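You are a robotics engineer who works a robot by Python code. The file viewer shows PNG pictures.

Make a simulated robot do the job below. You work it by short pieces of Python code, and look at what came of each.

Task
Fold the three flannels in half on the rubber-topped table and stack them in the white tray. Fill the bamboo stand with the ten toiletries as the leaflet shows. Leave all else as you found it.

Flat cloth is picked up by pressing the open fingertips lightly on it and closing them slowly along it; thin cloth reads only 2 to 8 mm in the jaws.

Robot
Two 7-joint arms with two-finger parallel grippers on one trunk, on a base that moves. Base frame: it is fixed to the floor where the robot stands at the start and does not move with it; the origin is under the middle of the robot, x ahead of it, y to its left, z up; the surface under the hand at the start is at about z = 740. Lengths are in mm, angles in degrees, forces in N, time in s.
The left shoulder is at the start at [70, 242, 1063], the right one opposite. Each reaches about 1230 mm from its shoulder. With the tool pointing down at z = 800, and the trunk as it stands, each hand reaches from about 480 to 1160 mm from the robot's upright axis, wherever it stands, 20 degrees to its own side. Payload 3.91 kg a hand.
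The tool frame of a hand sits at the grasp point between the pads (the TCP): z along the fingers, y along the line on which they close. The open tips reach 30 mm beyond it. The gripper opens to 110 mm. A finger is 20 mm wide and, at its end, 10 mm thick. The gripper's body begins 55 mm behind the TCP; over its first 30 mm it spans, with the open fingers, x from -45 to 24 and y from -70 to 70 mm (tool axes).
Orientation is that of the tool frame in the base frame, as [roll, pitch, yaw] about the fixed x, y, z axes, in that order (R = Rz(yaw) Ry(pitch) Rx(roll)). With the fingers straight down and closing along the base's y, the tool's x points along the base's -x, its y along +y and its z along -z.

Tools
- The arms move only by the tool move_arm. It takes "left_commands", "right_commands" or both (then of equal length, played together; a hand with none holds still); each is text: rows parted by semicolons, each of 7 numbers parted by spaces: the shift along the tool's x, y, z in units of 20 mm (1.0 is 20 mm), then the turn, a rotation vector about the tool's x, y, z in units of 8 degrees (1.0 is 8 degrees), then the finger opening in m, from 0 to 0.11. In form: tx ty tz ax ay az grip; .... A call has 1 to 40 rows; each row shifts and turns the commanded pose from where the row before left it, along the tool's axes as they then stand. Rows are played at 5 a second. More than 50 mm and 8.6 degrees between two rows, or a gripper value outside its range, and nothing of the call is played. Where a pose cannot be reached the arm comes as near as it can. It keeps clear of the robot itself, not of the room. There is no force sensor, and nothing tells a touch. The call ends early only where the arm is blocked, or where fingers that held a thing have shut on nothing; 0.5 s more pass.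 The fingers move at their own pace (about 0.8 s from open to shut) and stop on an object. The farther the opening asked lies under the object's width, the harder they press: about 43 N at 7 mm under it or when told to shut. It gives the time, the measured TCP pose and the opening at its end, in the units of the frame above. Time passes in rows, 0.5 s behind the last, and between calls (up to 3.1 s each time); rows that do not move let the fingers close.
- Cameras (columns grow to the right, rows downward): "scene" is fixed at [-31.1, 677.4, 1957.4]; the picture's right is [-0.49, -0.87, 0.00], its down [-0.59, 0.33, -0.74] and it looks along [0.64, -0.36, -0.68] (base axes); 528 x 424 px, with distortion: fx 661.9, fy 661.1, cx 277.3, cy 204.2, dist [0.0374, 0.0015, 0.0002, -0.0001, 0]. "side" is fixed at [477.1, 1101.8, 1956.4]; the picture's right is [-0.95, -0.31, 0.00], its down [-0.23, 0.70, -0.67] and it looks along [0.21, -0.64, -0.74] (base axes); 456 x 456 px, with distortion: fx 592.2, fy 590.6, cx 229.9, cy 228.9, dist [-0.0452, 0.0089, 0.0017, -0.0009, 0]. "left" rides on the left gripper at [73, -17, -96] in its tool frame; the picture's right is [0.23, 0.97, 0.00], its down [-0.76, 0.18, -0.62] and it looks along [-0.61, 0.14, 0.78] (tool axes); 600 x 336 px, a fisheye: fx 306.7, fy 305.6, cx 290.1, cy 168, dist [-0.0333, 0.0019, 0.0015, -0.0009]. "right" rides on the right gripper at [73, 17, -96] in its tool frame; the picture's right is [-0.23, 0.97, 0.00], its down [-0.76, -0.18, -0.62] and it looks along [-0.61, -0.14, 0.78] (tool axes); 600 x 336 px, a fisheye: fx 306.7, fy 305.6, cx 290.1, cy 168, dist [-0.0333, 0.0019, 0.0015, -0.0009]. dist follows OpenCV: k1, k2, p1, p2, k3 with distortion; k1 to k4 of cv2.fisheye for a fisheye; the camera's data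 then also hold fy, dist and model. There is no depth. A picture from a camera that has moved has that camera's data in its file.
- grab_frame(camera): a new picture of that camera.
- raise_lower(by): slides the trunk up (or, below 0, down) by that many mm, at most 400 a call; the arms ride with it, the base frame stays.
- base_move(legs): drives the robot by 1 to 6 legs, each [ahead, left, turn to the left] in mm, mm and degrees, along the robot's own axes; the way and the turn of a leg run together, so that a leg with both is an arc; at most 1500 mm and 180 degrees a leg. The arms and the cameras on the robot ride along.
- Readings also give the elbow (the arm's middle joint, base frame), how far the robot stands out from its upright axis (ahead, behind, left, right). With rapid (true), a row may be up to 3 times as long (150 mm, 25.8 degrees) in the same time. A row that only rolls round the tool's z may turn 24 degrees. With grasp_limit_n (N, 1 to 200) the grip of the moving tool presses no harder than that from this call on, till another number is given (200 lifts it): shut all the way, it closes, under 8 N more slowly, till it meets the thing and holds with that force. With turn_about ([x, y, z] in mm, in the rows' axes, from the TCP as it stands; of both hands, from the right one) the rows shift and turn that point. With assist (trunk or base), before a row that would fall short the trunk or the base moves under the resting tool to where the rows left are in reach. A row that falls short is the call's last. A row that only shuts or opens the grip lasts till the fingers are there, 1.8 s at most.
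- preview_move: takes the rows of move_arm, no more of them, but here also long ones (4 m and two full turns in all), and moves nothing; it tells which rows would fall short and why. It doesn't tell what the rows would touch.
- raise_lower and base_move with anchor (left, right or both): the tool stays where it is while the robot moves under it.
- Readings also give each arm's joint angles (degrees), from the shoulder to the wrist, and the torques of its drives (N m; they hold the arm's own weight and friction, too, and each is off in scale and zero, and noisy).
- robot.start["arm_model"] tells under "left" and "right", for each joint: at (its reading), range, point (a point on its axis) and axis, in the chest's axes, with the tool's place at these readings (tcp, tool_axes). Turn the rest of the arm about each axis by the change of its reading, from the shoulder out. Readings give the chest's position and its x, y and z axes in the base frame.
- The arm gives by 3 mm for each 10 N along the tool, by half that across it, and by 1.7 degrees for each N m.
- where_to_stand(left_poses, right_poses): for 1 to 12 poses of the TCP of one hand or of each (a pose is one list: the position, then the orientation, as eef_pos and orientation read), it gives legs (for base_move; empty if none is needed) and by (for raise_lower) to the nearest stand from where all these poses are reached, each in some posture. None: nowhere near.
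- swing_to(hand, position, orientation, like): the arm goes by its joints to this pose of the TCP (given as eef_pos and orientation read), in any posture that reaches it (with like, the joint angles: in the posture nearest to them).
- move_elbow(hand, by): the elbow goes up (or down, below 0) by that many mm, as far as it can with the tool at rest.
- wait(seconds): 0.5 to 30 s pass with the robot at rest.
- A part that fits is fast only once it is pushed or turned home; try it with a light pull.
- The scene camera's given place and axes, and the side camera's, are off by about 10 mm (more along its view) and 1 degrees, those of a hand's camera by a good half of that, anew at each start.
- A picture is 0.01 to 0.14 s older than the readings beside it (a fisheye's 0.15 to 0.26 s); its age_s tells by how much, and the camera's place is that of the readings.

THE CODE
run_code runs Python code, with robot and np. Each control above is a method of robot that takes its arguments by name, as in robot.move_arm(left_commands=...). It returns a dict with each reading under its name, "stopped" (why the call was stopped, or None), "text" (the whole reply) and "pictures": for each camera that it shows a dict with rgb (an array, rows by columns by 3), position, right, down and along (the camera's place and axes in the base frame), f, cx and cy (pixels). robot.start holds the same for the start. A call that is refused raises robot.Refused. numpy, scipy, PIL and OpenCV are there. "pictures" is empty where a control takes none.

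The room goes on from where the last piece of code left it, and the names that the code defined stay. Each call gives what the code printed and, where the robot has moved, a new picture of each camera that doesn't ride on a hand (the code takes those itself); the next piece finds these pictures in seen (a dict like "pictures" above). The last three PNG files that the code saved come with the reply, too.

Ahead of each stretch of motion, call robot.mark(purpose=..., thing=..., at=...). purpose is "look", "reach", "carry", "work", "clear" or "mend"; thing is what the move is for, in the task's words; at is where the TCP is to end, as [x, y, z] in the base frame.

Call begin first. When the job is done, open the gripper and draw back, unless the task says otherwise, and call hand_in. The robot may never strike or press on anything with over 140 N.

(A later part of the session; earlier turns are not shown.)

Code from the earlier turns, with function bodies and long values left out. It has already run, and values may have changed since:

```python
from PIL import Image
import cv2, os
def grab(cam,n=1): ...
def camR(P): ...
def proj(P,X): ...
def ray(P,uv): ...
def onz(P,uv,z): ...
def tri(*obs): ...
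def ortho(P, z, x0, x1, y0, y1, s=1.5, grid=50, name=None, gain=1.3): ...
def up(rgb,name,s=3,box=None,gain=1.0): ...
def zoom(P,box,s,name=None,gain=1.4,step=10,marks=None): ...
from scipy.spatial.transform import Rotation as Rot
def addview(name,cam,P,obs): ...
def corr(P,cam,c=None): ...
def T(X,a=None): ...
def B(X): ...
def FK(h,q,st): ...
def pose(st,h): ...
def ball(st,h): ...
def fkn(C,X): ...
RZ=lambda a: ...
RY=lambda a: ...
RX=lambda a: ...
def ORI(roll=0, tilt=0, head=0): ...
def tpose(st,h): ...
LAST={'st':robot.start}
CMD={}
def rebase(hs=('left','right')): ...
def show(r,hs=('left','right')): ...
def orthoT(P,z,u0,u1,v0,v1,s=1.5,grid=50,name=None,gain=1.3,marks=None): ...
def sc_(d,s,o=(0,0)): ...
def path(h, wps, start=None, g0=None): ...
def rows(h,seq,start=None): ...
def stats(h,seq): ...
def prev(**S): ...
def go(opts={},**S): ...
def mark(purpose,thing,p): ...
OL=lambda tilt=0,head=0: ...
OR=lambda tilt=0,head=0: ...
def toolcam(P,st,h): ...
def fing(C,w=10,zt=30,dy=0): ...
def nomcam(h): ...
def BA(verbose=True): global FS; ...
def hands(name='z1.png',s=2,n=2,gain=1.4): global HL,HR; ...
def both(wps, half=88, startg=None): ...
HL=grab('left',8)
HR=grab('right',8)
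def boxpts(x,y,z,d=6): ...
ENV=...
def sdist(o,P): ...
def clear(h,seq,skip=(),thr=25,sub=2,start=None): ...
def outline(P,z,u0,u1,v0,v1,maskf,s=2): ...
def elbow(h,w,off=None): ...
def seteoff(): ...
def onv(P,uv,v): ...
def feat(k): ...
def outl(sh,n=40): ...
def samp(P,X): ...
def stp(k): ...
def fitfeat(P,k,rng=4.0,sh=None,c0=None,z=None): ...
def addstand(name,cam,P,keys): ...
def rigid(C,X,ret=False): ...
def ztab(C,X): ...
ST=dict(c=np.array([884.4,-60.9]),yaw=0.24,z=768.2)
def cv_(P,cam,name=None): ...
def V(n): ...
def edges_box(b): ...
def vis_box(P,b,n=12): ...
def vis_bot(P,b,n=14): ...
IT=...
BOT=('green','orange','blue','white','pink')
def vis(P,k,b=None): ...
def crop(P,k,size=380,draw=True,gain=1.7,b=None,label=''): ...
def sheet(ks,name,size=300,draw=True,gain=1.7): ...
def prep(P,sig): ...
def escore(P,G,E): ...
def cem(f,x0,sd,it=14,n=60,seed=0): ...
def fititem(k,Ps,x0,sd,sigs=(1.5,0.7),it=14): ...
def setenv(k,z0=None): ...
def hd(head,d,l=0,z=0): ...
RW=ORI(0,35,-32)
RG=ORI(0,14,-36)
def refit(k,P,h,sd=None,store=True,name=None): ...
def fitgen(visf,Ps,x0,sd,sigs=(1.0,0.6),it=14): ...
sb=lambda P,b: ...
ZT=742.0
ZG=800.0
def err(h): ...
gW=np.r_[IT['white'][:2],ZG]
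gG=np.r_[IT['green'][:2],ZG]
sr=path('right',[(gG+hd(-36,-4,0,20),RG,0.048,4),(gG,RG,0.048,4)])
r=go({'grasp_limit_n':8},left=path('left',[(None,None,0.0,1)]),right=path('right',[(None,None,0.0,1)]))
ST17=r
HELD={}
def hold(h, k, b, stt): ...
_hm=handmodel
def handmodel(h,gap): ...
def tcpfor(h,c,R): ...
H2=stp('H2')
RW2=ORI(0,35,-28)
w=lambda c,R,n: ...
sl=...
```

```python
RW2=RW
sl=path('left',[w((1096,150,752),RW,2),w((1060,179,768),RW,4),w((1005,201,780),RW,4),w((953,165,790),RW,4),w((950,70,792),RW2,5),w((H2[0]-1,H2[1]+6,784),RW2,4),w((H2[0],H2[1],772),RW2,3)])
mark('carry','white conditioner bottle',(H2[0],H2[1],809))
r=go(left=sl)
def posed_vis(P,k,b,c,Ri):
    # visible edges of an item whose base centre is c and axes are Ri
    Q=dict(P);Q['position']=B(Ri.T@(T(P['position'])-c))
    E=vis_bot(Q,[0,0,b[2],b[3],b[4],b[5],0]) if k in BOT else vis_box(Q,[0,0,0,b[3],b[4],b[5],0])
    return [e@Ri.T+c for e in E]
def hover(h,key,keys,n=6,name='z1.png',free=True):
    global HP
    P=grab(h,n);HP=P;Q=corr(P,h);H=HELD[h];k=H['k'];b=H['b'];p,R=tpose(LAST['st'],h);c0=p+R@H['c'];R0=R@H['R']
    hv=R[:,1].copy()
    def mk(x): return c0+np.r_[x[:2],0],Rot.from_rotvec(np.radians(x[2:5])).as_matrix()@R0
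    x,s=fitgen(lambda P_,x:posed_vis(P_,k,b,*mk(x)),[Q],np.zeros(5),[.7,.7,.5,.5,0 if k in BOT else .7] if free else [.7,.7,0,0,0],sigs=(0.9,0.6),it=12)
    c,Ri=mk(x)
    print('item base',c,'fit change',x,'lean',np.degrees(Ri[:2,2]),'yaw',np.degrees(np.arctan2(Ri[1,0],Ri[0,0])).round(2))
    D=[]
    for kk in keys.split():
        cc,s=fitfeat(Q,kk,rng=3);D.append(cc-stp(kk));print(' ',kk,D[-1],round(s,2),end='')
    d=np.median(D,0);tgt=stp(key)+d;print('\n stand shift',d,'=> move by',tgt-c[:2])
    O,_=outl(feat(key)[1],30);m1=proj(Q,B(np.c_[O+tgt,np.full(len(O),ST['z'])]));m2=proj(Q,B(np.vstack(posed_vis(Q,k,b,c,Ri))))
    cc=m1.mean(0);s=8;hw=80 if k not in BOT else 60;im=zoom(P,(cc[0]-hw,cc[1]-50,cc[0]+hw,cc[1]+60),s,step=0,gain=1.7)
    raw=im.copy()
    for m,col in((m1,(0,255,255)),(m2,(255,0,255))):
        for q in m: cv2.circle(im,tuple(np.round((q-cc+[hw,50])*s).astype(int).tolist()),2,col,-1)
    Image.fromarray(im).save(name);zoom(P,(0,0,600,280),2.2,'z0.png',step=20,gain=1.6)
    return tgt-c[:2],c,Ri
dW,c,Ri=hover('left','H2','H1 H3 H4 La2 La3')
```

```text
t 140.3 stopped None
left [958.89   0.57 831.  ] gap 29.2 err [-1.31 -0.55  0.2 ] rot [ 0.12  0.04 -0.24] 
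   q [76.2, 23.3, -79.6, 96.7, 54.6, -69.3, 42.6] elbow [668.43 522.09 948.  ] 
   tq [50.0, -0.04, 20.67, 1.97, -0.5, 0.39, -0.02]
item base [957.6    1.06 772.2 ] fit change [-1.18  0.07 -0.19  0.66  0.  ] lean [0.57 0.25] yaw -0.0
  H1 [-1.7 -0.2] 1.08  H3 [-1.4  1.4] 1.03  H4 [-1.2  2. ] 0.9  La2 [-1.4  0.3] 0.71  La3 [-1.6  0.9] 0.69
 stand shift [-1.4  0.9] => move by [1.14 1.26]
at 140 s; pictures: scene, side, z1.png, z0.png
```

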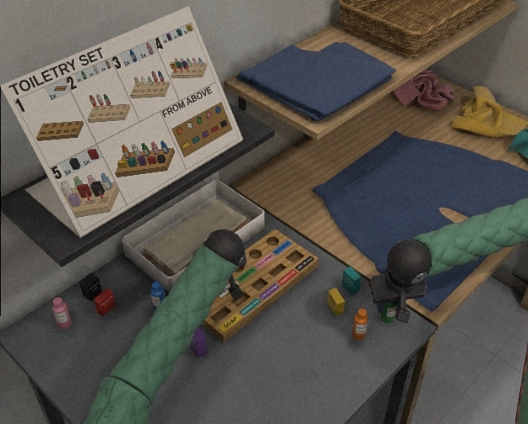

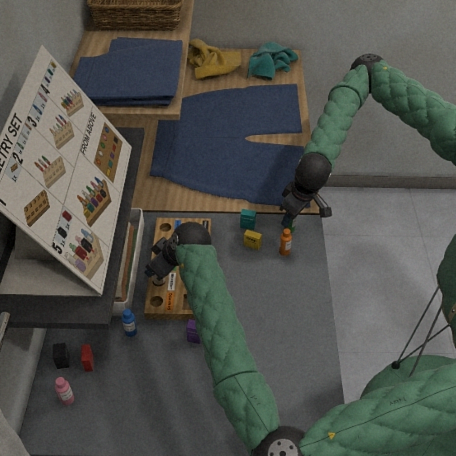

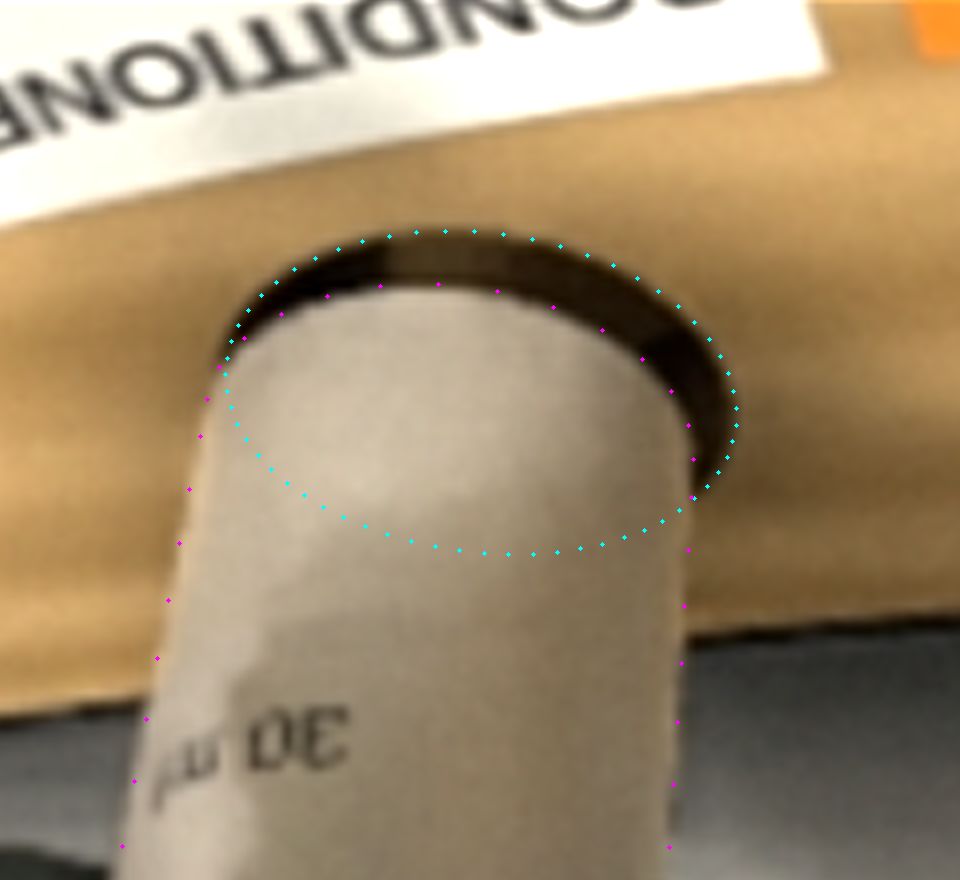

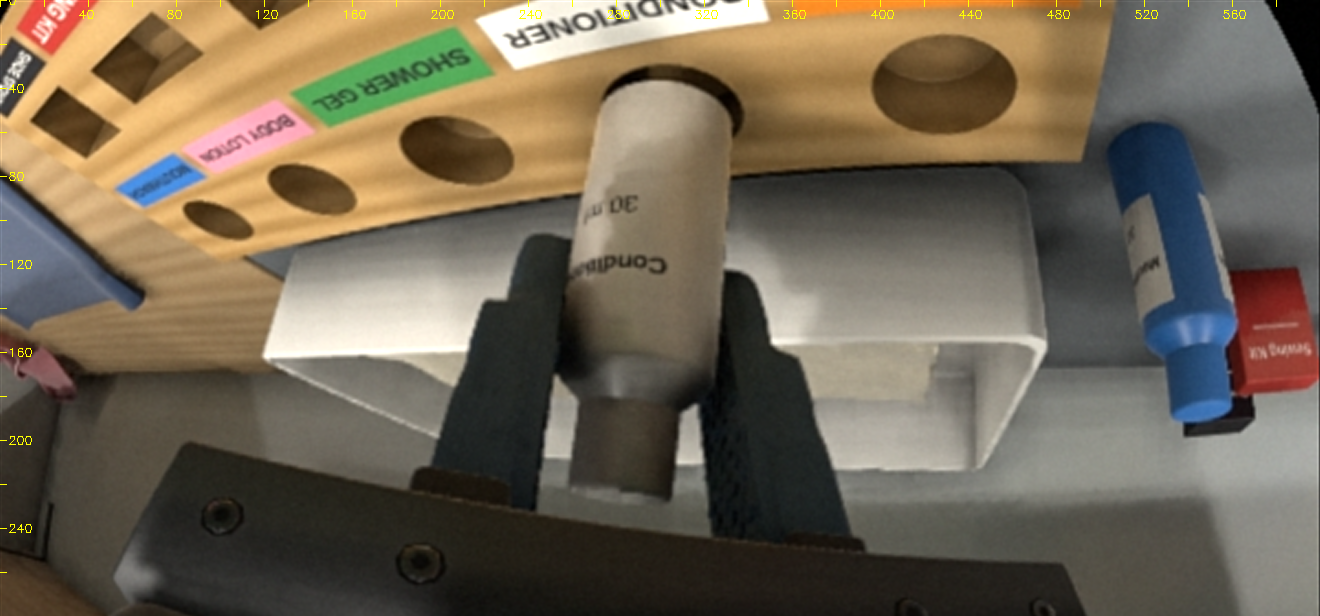

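```python
def ins(h,d,dz,n=5,R=None):
    p=CMD[h][0].copy()
    return go(**{h:path(h,[(p+[d[0],d[1],-1.0],R,None,2),(p+[d[0],d[1],-dz],R,None,n)])})
r=ins('left',(0.9,1.1),11)
dW,c,Ri=hover('left','H2','H1 H3 La2 La3')
```

```text
t 142.2 stopped None
left [959.79   2.5  819.3 ] gap 29.2 err [-1.32  0.27 -0.5 ] rot [ 0.11  0.17 -0.3 ] 
   q [75.5, 23.4, -79.8, 96.5, 54.0, -68.7, 42.4] elbow [666.8  523.62 942.  ] 
   tq [50.66, -0.16, 20.58, 2.17, -0.5, 0.46, 0.07]
item base [957.6   3.2 760.5] fit change [-1.94  0.3  -0.27  0.57  0.  ] lean [0.62 0.34] yaw -0.06
  H1 [-2.  -0.1] 1.03  H3 [-1.8  1.4] 1.04  La2 [-2.   0.4] 0.86  La3 [-1.9  0.9] 0.69
 stand shift [-1.95  0.65] => move by [ 0.59 -1.13]
at 142 s; pictures: scene, side, z1.png, z0.png
```

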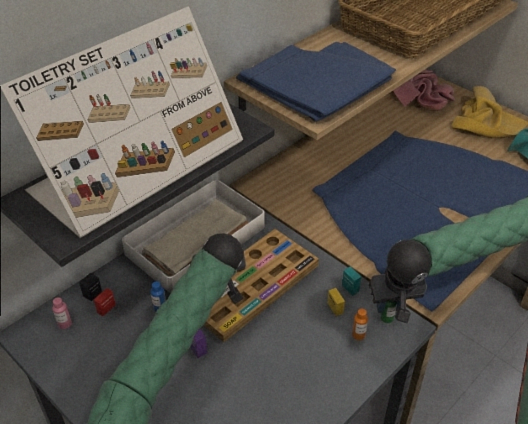

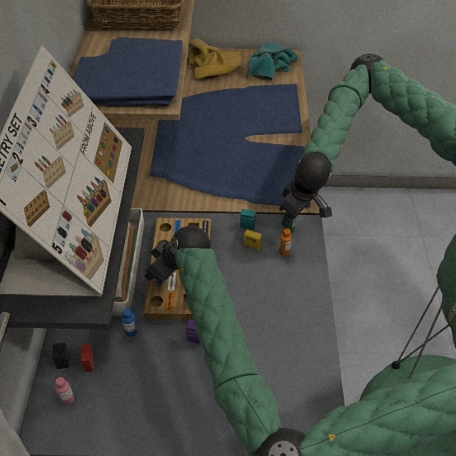

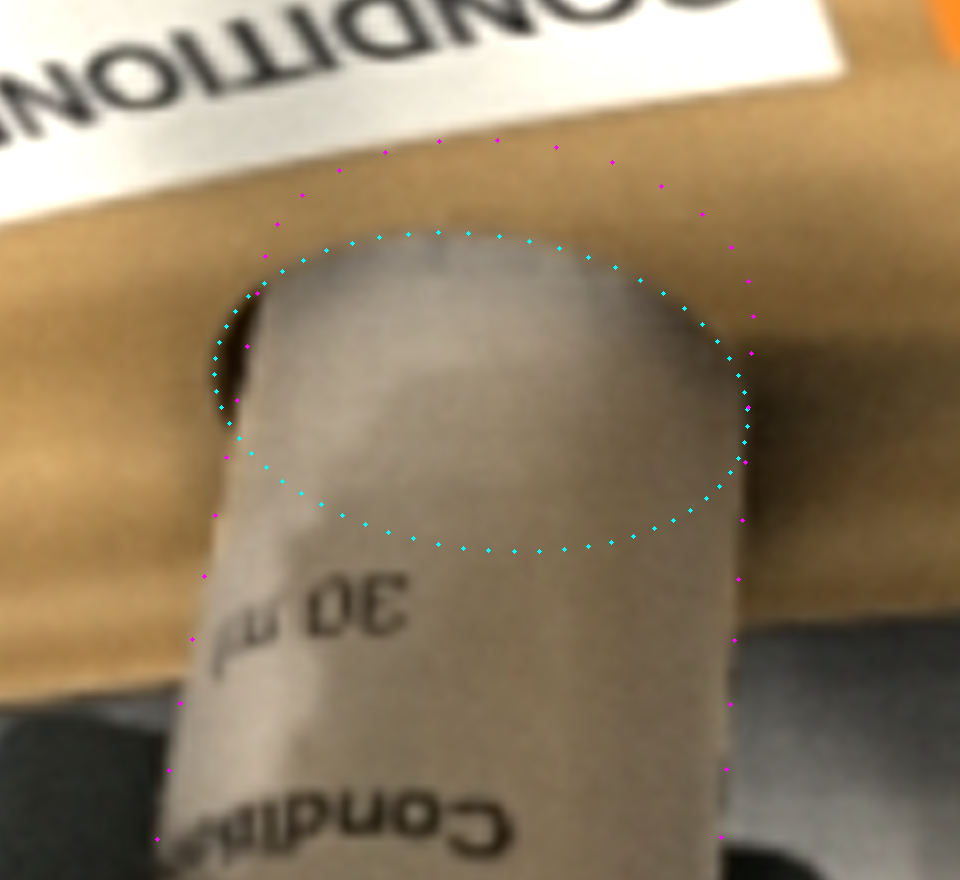

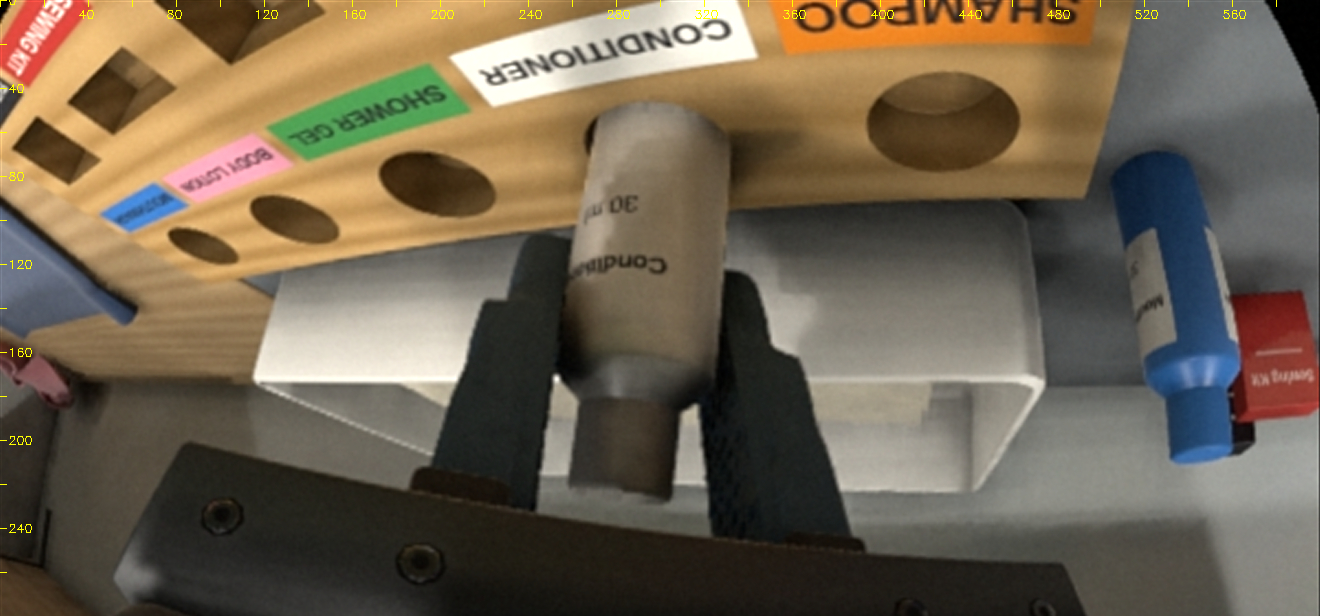

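```python
def sink(h,d,dz,g,n=4):
    p=CMD[h][0].copy()
    r=go(**{h:path(h,[(p+[d[0],d[1],-dz],None,None,n)])})
    return r
r=sink('left',(0.2,-0.8),10.5,None)
mark('clear','white conditioner bottle',CMD['left'][0])
r=go(left=path('left',[(None,None,0.042,1)]))
HP=grab('left',3);zoom(HP,(0,0,600,280),2.2,'z0.png',step=20,gain=1.6)
```

```text
t 143.2 stopped None
left [960.03   1.59 810.5 ] gap 29.4 err [-1.27  0.16  1.2 ] rot [ 0.12  0.04 -0.24] 
   q [74.9, 23.3, -80.0, 96.2, 53.3, -68.2, 42.5] elbow [666.22 521.71 937.1 ] 
   tq [47.0, -0.1, 18.56, 1.84, -0.28, 0.32, 0.0]
t 143.8 stopped None
left [960.51   1.44 808.4 ] gap 42.4 err [-0.79  0.02 -0.9 ] rot [ 0.18  0.13 -0.34] 
   q [74.8, 23.2, -80.1, 96.1, 53.3, -68.2, 42.4] elbow [666.22 521.71 935.9 ] 
   tq [50.22, -0.39, 20.79, 2.87, -0.37, 0.29, 0.07]
at 144 s; pictures: scene, side, z0.png
```

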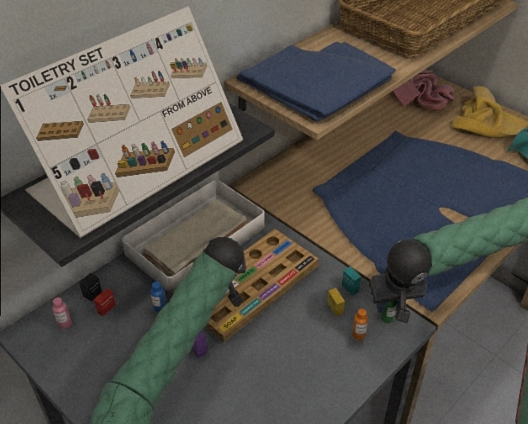

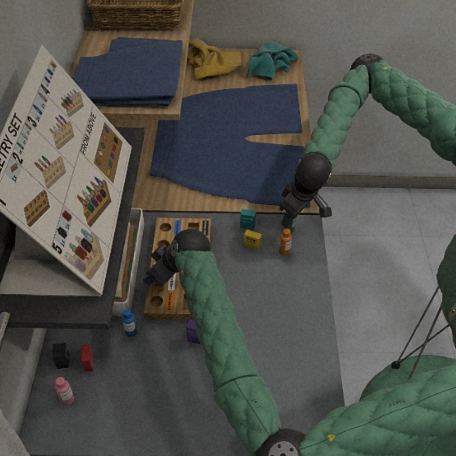

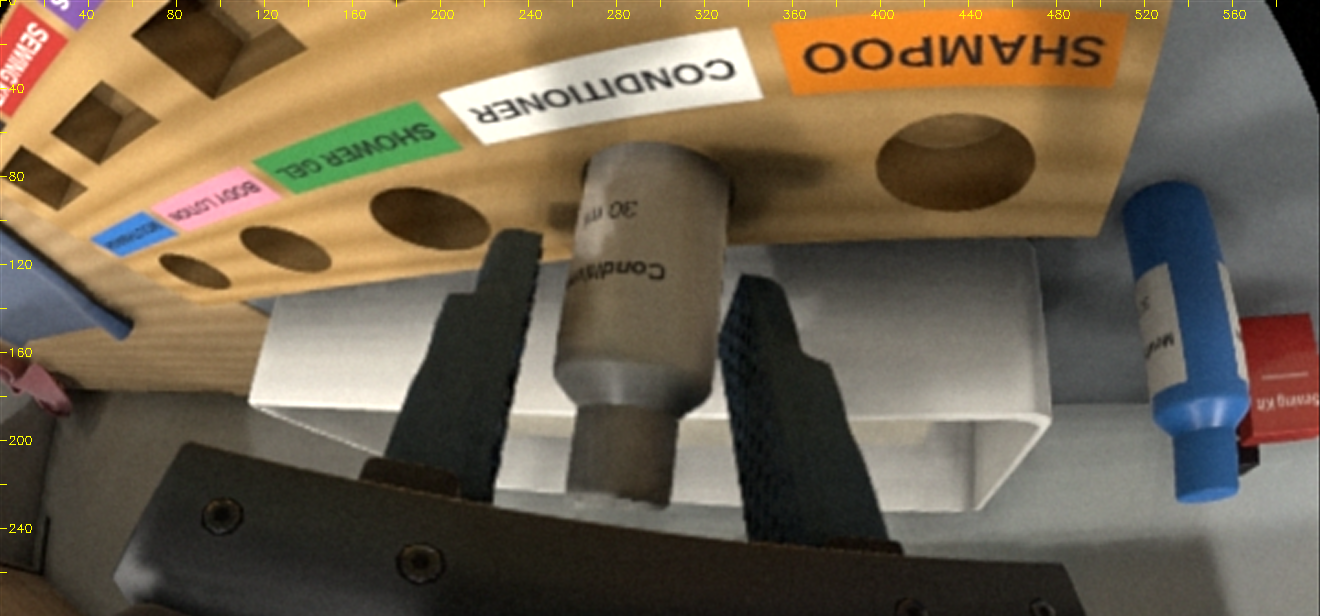

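```python
def placed(h,key,z0):
    H=HELD.pop(h);k=H['k'];b=list(IT[k][:6]);b[:2]=stp(key)
    if k not in BOT: b[2]=ST['yaw']
    IT[k]=b+[z0];setenv(k)
placed('left','H2',752);seteoff()
gB=np.r_[IT['blue'][:2],ZG];RB=ORI(0,28,-76)
p=CMD['left'][0]
sl=path('left',[(p+hd(-32,-22,0,32),RW,0.042,3),((925,75,868),ORI(0,33,-42),0.046,4),((965,165,868),ORI(0,30,-62),0.048,6),(gB+hd(-76,-52,0,42),RB,0.048,6),(None,None,None,5)])
H3=stp('H3');RG2=ORI(0,14,-5)
w=lambda c,R,n,h='right':(tcpfor(h,c,R),R,0.0,n)
sr=path('right',[w((620,-211,760),RG,3),w((665,-198,815),ORI(0,14,-32),4),w((770,-150,822),ORI(0,14,-22),4),w((890,-90,805),ORI(0,14,-10),5),w((H3[0]-5,H3[1]-1,784),RG2,4),w((H3[0],H3[1],772),RG2,4)])
clear('left',sl,thr=25);clear('right',sr,thr=25)
def armdist(sl,sr):
    m=[]
    for (p,R,g),(q,Q,g2) in zip(sl,sr):
        def pts(h,p,R,g):
            M=handmodel(h,max(g*1000,6));w_=p-190*R[:,2];e,_=elbow(h,w_)
            A=[np.c_[P[::7]@R.T+p,np.full(len(P[::7]),r_)] if len(P)>10 else np.c_[P@R.T+p,np.full(len(P),r_)] for P,r_ in M.values()]+[np.c_[w_+np.linspace(0,1,12)[:,None]*(e-w_),np.full(12,55)]]
            return np.vstack(A)
        a=pts('left',p,R,g);b=pts('right',q,Q,g2)
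        m.append((np.linalg.norm(a[:,None,:3]-b[None,:,:3],axis=2)-a[:,None,3]-b[None,:,3]).min())
    print('arm gap min %.0f @%d'%(min(m),int(np.argmin(m))))
armdist(sl,sr);prev(left=sl,right=sr);
```

```text
eoff {'left': np.float64(-74.1447506582607), 'right': np.float64(-38.365716682337506)}
left wrist dist 706..816 ball-shelf 1@16; finger-white 4@0; finger-whitecap 8@3; forearm-shelf 10@19; finger-stand 17@0; ball-brL 23@19; finger-trayF 24@0; finger-bluecap 24@15; ball-leaflet 25@19
right wrist dist 418..751 item-table 1@0; item-stand 4@23; finger-white 18@23; finger-whitecap 22@23
arm gap min 165 @23
left: 24 rows, max 20.1 mm 3.4 deg
right: 24 rows, max 32.8 mm 2.5 deg
every row is in reach
at 144 s; pictures: scene, side
```

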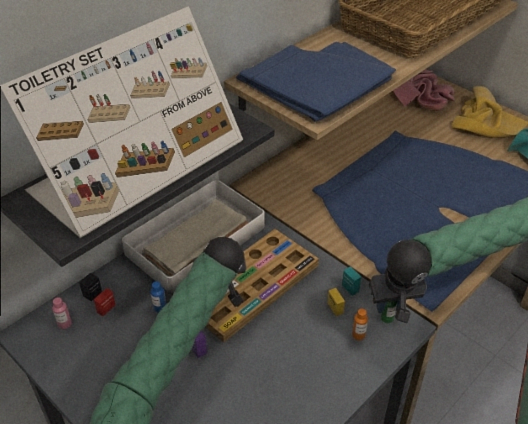

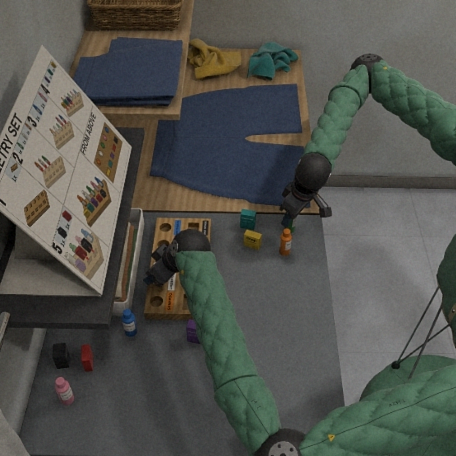

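```python
RB=ORI(0,35,-76)
sl=path('left',[(p+hd(-32,-24,0,32),RW,0.042,3),((915,80,862),ORI(0,35,-42),0.046,5),((950,185,845),ORI(0,35,-62),0.048,7),(gB+hd(-76,-58,0,20),RB,0.048,9)])
def mincl(h,seq,skip=()):
    import io,contextlib
    f=io.StringIO()
    with contextlib.redirect_stdout(f): clear(h,seq,thr=40)
    t=f.getvalue();print(t.strip()[:330]);d={}
    for it in t.split(' ',4)[4].strip().split('; '):
        if it: a,b_=it.split(' ');d[a]=float(b_.split('@')[0])
    return d
d=mincl('left',sl);armdist(sl,sr)
assert min(v for k,v in d.items() if 'shelf' in k or 'blue' in k)>12
mark('carry','green shower gel bottle',(H3[0],H3[1],810))
r=go(left=sl,right=sr)
dG,c,Ri=hover('right','H3','H4 H5 La3 La4 La2')
```

```text
left wrist dist 690..811 finger-white 5@0; finger-whitecap 10@3; finger-stand 17@0; finger-trayF 24@0; finger-blue 24@21; finger-bluecap 29@21; ball-shelf 35@22; body-whitecap 37@0
arm gap min 173 @19
t 149.6 stopped None
left [1001.78  192.78  820.6 ] gap 48.4 err [-1.09  1.11  0.6 ] rot [-0.08 -0.1   0.06] 
   q [73.4, 37.7, -73.3, 88.2, 93.5, -64.5, -31.2] elbow [605.14 644.61 945.  ] 
   tq [48.98, 4.49, 20.34, 2.72, 0.23, 0.4, 0.09]
right [959.42 -61.01 830.4 ] gap 29.2 err [-0.02  0.09  0.7 ] rot [-0.03 -0.3  -0.2 ] 
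   q [75.7, 38.6, -74.6, 98.0, 66.6, -90.6, 61.3] elbow [ 600.72 -452.96  964.  ] 
   tq [50.62, 2.38, 18.89, -0.48, 0.12, 0.06, -0.51]
item base [960.25 -60.17 772.71] fit change [-0.43  0.35  0.2   0.95  0.  ] lean [ 0.46 -0.05] yaw 30.98
  H4 [ 0.6 -0.4] 1.15  H5 [ 0.8 -0.5] 1.05  La3 [-0.1 -0.6] 0.65  La4 [-0.2 -0.4] 0.55  La2 [ 0.4 -0.1] 0.32
 stand shift [ 0.4 -0.4] => move by [ 0.55 -0.81]
at 150 s; pictures: scene, side, z1.png, z0.png
```

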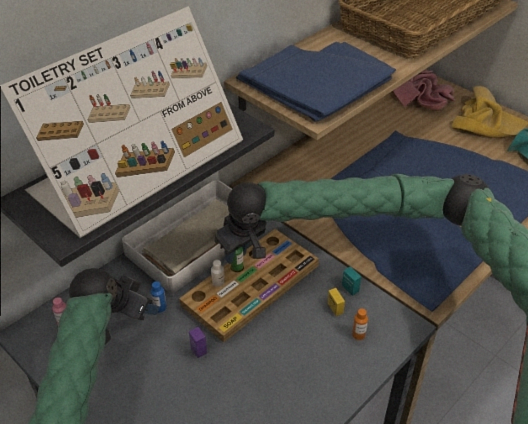

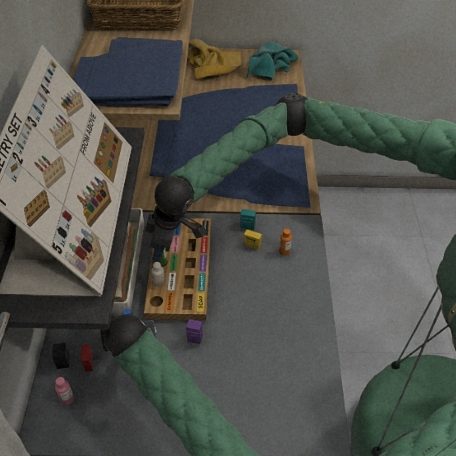

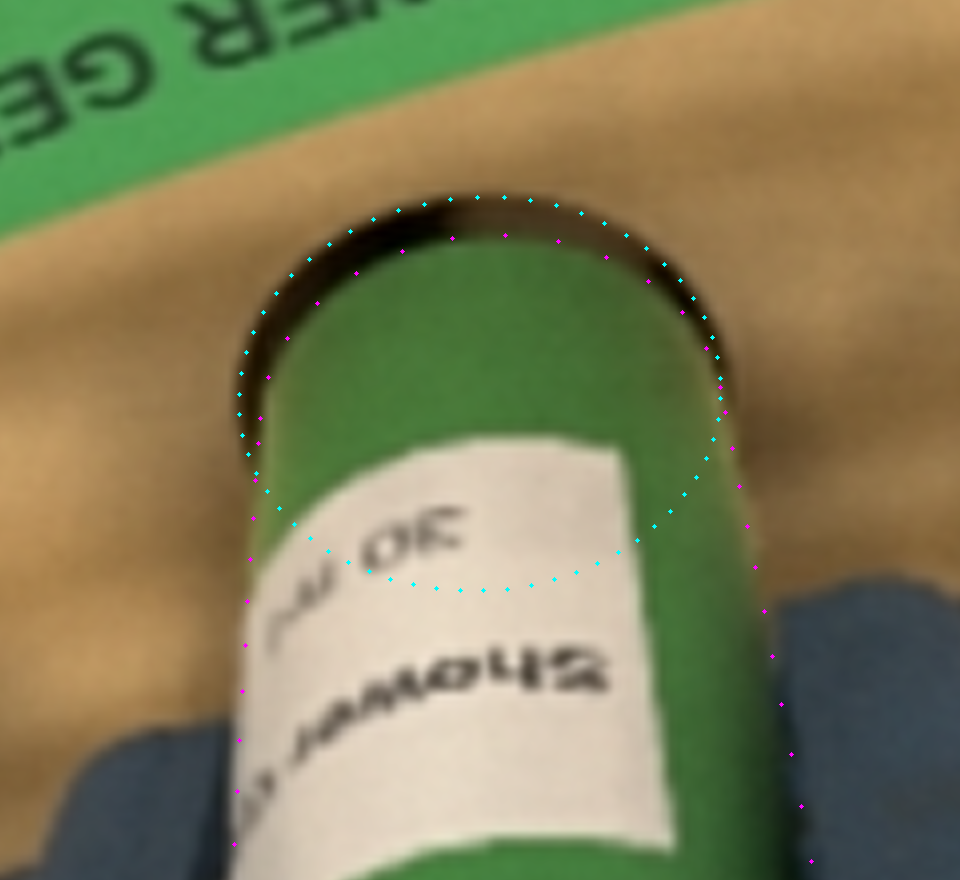

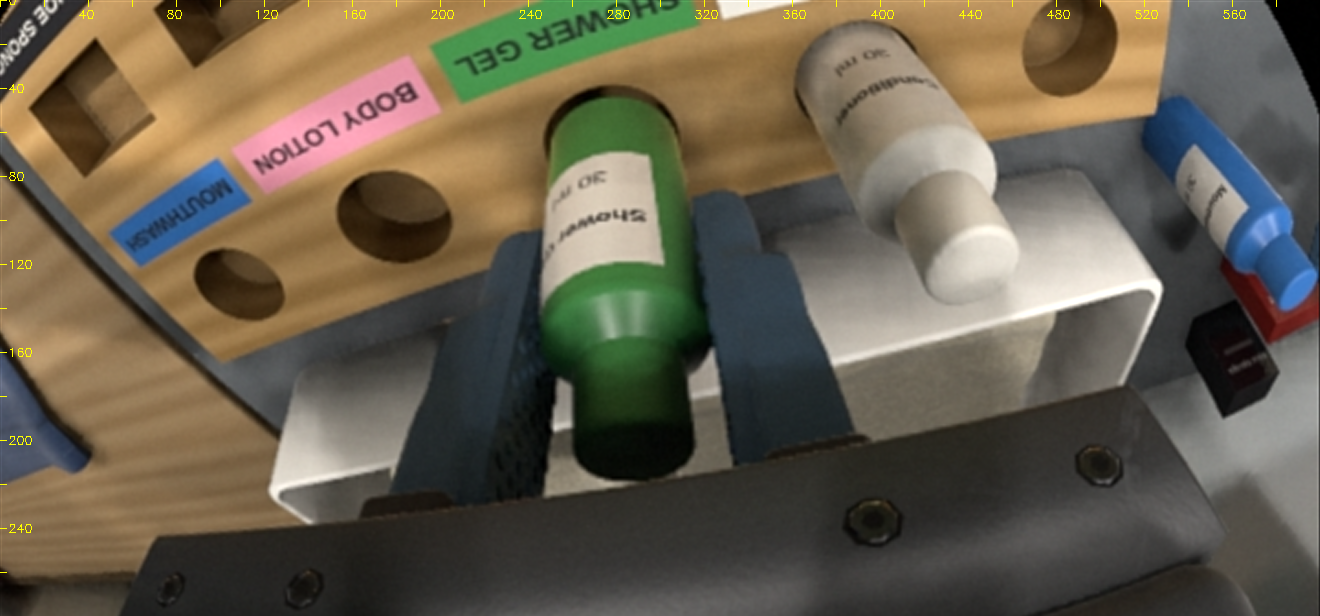

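```python
def insert(h,d,dz,R=None):
    p=CMD[h][0].copy()
    return go(**{h:path(h,[(p+[d[0],d[1],-1.2],R,None,2),(p+[d[0],d[1],-8],R,None,4),(p+[d[0],d[1],-dz],R,None,4)])})
r=insert('right',(0.3,-0.5),20.3)
HP=grab('right',3);zoom(HP,(0,0,600,280),2.2,'z0.png',step=20,gain=1.6)
```

```text
t 151.9 stopped None
right [959.23 -62.31 810.  ] gap 29.2 err [-0.51 -0.71  0.6 ] rot [-0.03 -0.3  -0.2 ] 
   q [75.0, 38.8, -75.7, 97.8, 65.9, -89.0, 61.4] elbow [ 598.42 -453.31  957.  ] 
   tq [50.32, 3.19, 18.97, -0.84, -0.05, 0.08, -0.54]
at 152 s; pictures: scene, side, z0.png
```

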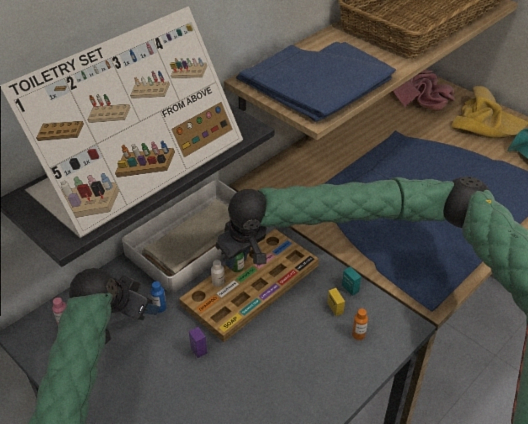

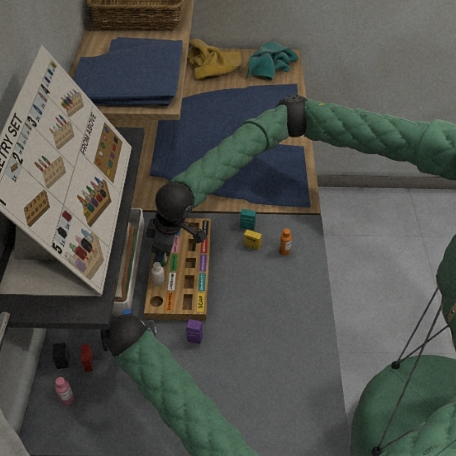

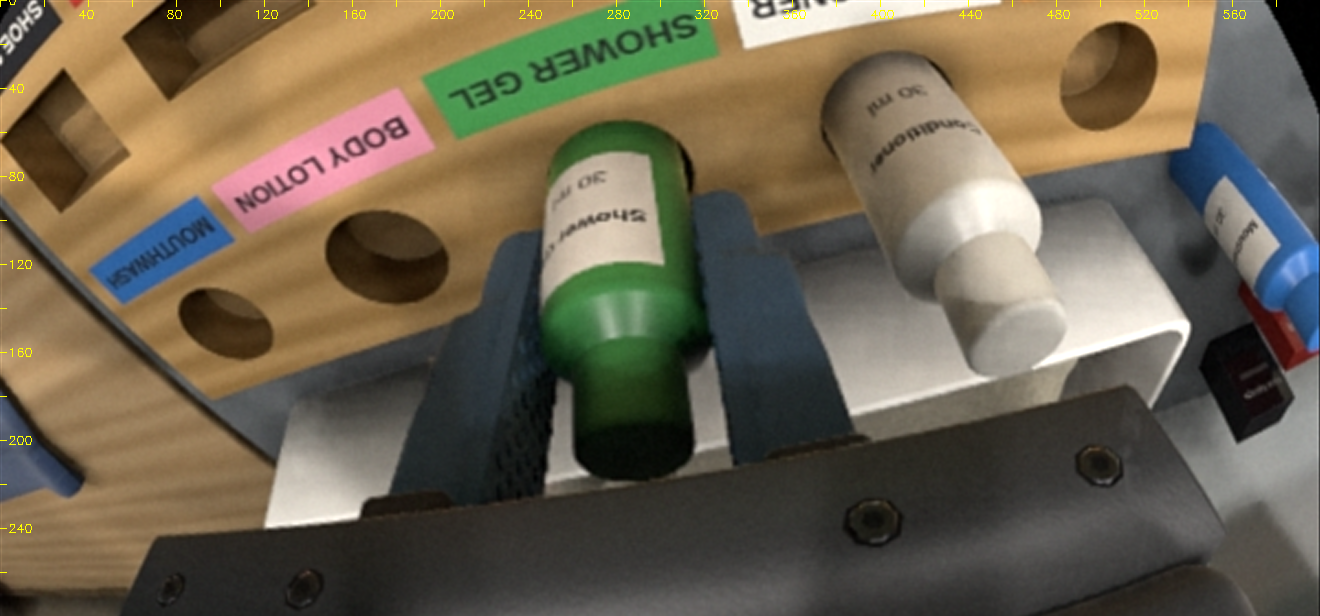

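```python
placed('right','H3',752);seteoff()
IT['orange'][:2]=[636.2,-128.1];setenv('orange')
gO=np.r_[IT['orange'][:2],ZG];RO=ORI(0,14,-50);p=CMD['right'][0]
sr=path('right',[(p,None,0.041,1),(p+hd(-5,-14,0,36),RG2,0.041,3),((860,-80,880),ORI(0,14,-18),0.046,4),((700,-112,885),ORI(0,14,-42),0.048,5),(gO+hd(-50,-9,0,52),RO,0.048,4),(gO+hd(-50,-3,0,16),RO,0.048,3),(gO,RO,0.048,3)])
d=mincl('right',sr);prev(right=sr)
mark('reach','orange shampoo bottle',gO)
r=go(right=sr)
HP=grab('right',4);zoom(HP,(0,0,600,280),2.2,'z0.png',step=20,gain=1.6)
Image.fromarray(refit('orange',HP,'right',store=False)).save('z1.png')
```

```text
eoff {'left': np.float64(-71.18009375211045), 'right': np.float64(-69.08254743201792)}
right wrist dist 433..750 finger-green 4@0; finger-greencap 8@4; finger-orange 9@18; finger-stand 10@0; finger-orangecap 12@16; finger-white 12@1; finger-whitecap 17@2; finger-table 25@22; body-whitecap 28@0; body-greencap 30@0; body-orangecap 30@22; finger-yellow 35@22
right: 23 rows, max 36.6 mm 4.8 deg
every row is in reach
t 157.5 stopped None
right [ 635.6  -127.76  800.  ] gap 47.2 err [-0.6   0.34  0.  ] rot [ 0.06 -0.07 -0.18] 
   q [73.6, 57.4, -82.6, 138.8, 68.0, -101.2, 129.4] elbow [ 478.38 -577.93  976.  ] 
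   tq [32.89, 5.42, 14.3, -0.86, 0.09, -0.11, -0.47]
orange was [ 636.2 -128.1   15. ] now [ 636.7  -128.37   15.  ] 0.469
at 158 s; pictures: scene, side, z0.png, z1.png
```

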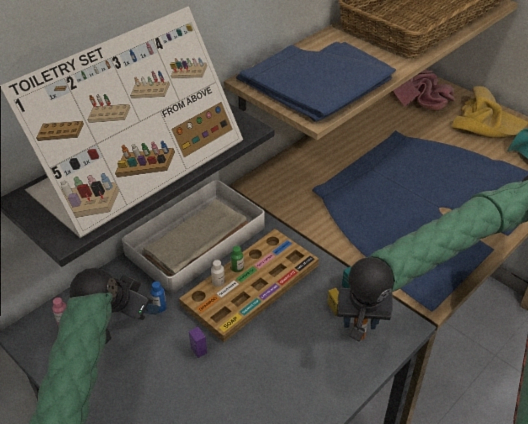

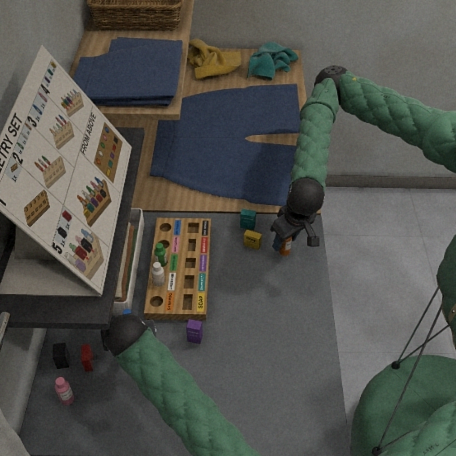

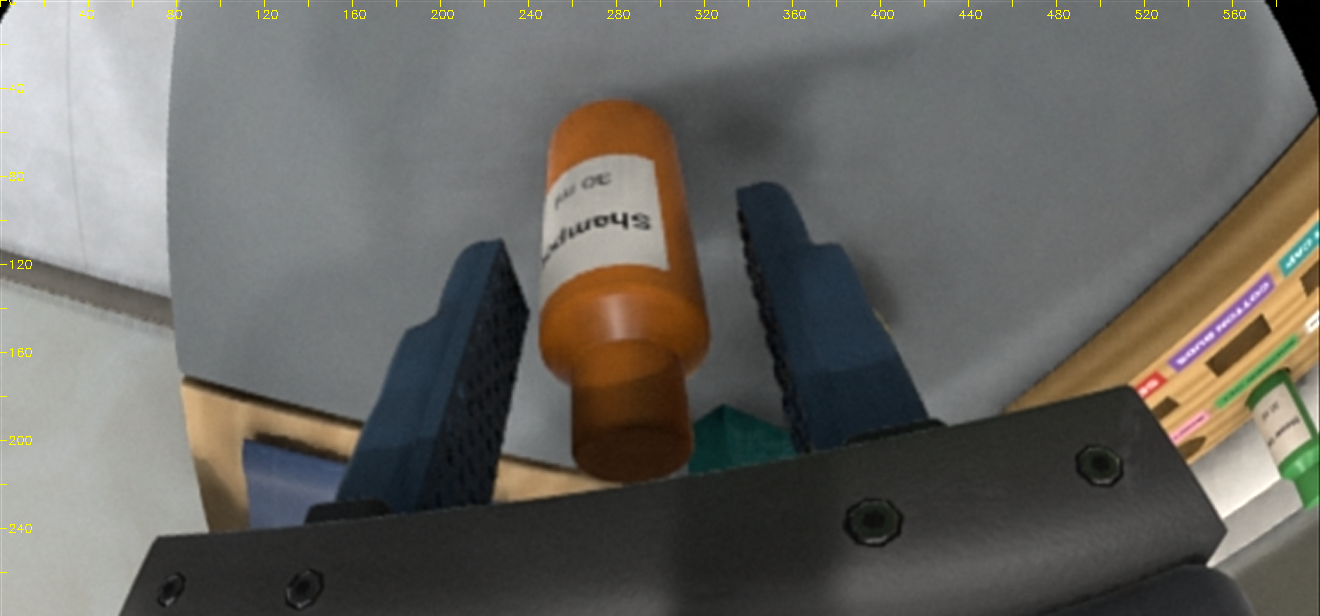

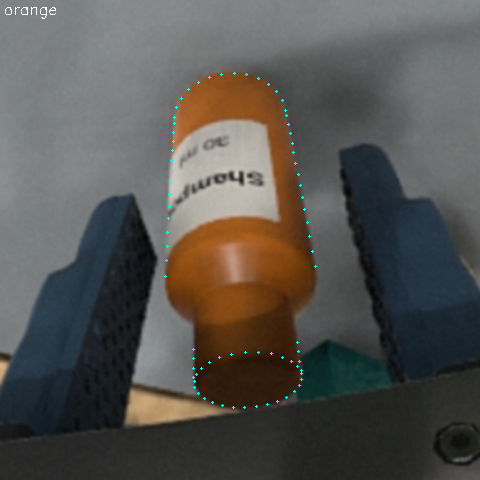

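```python
def grip(h,k,lim):
    global HP
    r=go({'grasp_limit_n':lim},**{h:path(h,[(None,None,0.0,1)])})
    HP=grab(h,5);im=refit(k,HP,h);Image.fromarray(im).save('z2.png');hold(h,k,IT[k][:6],r);seteoff();return r
r=grip('right','orange',8)
assert 28<r['right_finger_gap']<31
H1=stp('H1');RO2=ORI(0,14,-4)
sr=path('right',[w((638,-126,760),RO,3),w((680,-90,810),ORI(0,14,-43),4),w((790,-10,815),ORI(0,14,-28),5),w((900,55,802),ORI(0,14,-12),5),w((H1[0]-2,H1[1],787),RO2,4),w((H1[0],H1[1],779),RO2,2),w((H1[0],H1[1],772),RO2,3)])
d=mincl('right',sr);armdist([CMD['left']+(0.048,)]*len(sr),sr)
```

```text
t 159.1 stopped None
right [ 635.33 -127.26  800.5 ] gap 29.2 err [-0.87  0.84  0.5 ] rot [-0.   0.  -0.2] 
   q [73.6, 57.3, -82.5, 138.8, 68.0, -101.4, 129.4] elbow [ 478.38 -577.93  976.  ] 
   tq [32.64, 4.28, 14.66, -0.74, -0.02, -0.12, -0.4]
orange was [ 636.2 -128.1   15. ] now [ 637.13 -128.16   15.  ] 0.477
right holds orange offset [  1.79  -0.89 -58.5 ]
eoff {'left': np.float64(-72.43484974986222), 'right': np.float64(-44.91171989584177)}
right wrist dist 444..772 item-table 1@0; item-stand 4@25; finger-white 17@25; finger-whitecap 21@22; finger-table 28@0; finger-stand 31@25; item-white 32@20; ball-shelf 36@20; item-whitecap 37@20; finger-yellow 39@0; item-yellow 39@5
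arm gap min 56 @22
at 159 s; pictures: scene, side, z2.png
```

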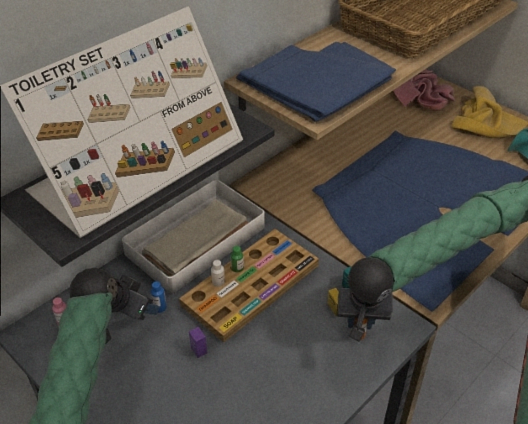

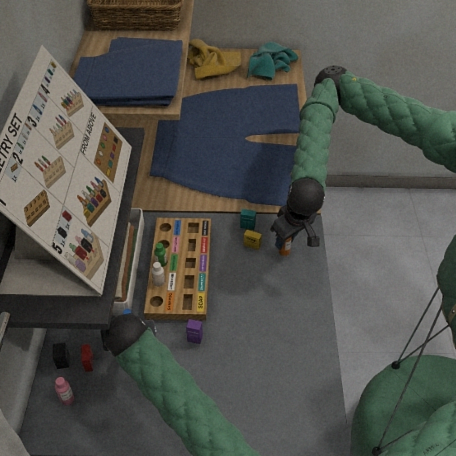

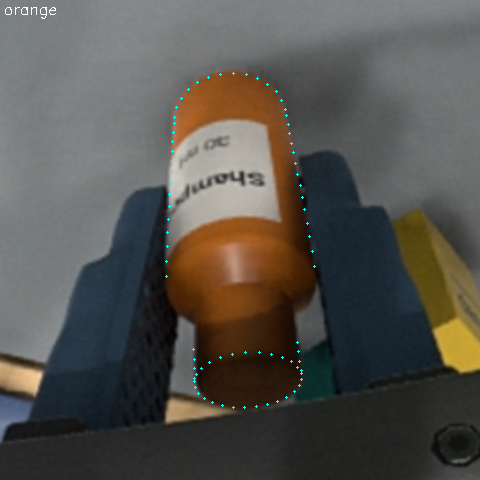

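```python
mark('carry','orange shampoo bottle',(H1[0],H1[1],810))
r=go(right=sr)
dO,c,Ri=hover('right','H1','H4 La2 La3')
```

```text
t 165.2 stopped None
right [957.96  62.17 831.5 ] gap 29.2 err [-0.04 -0.57  1.  ] rot [-0.01 -0.2  -0.2 ] 
   q [81.8, 28.8, -82.9, 94.6, 69.3, -88.3, 68.9] elbow [ 655.65 -371.35  998.  ] 
   tq [53.62, -1.46, 19.21, -1.19, 0.1, 0.19, -0.57]
item base [959.51  62.83 773.01] fit change [-0.54 -0.   -0.04  1.25  0.  ] lean [1.05 0.05] yaw 46.01
  H4 [ 1.1 -1.9] 0.83  La2 [-0.1 -1.4] 0.76  La3 [ 0.  -1.8] 0.63
 stand shift [ 0.  -1.8] => move by [ 0.37 -1.21]
at 165 s; pictures: scene, side, z1.png, z0.png
```

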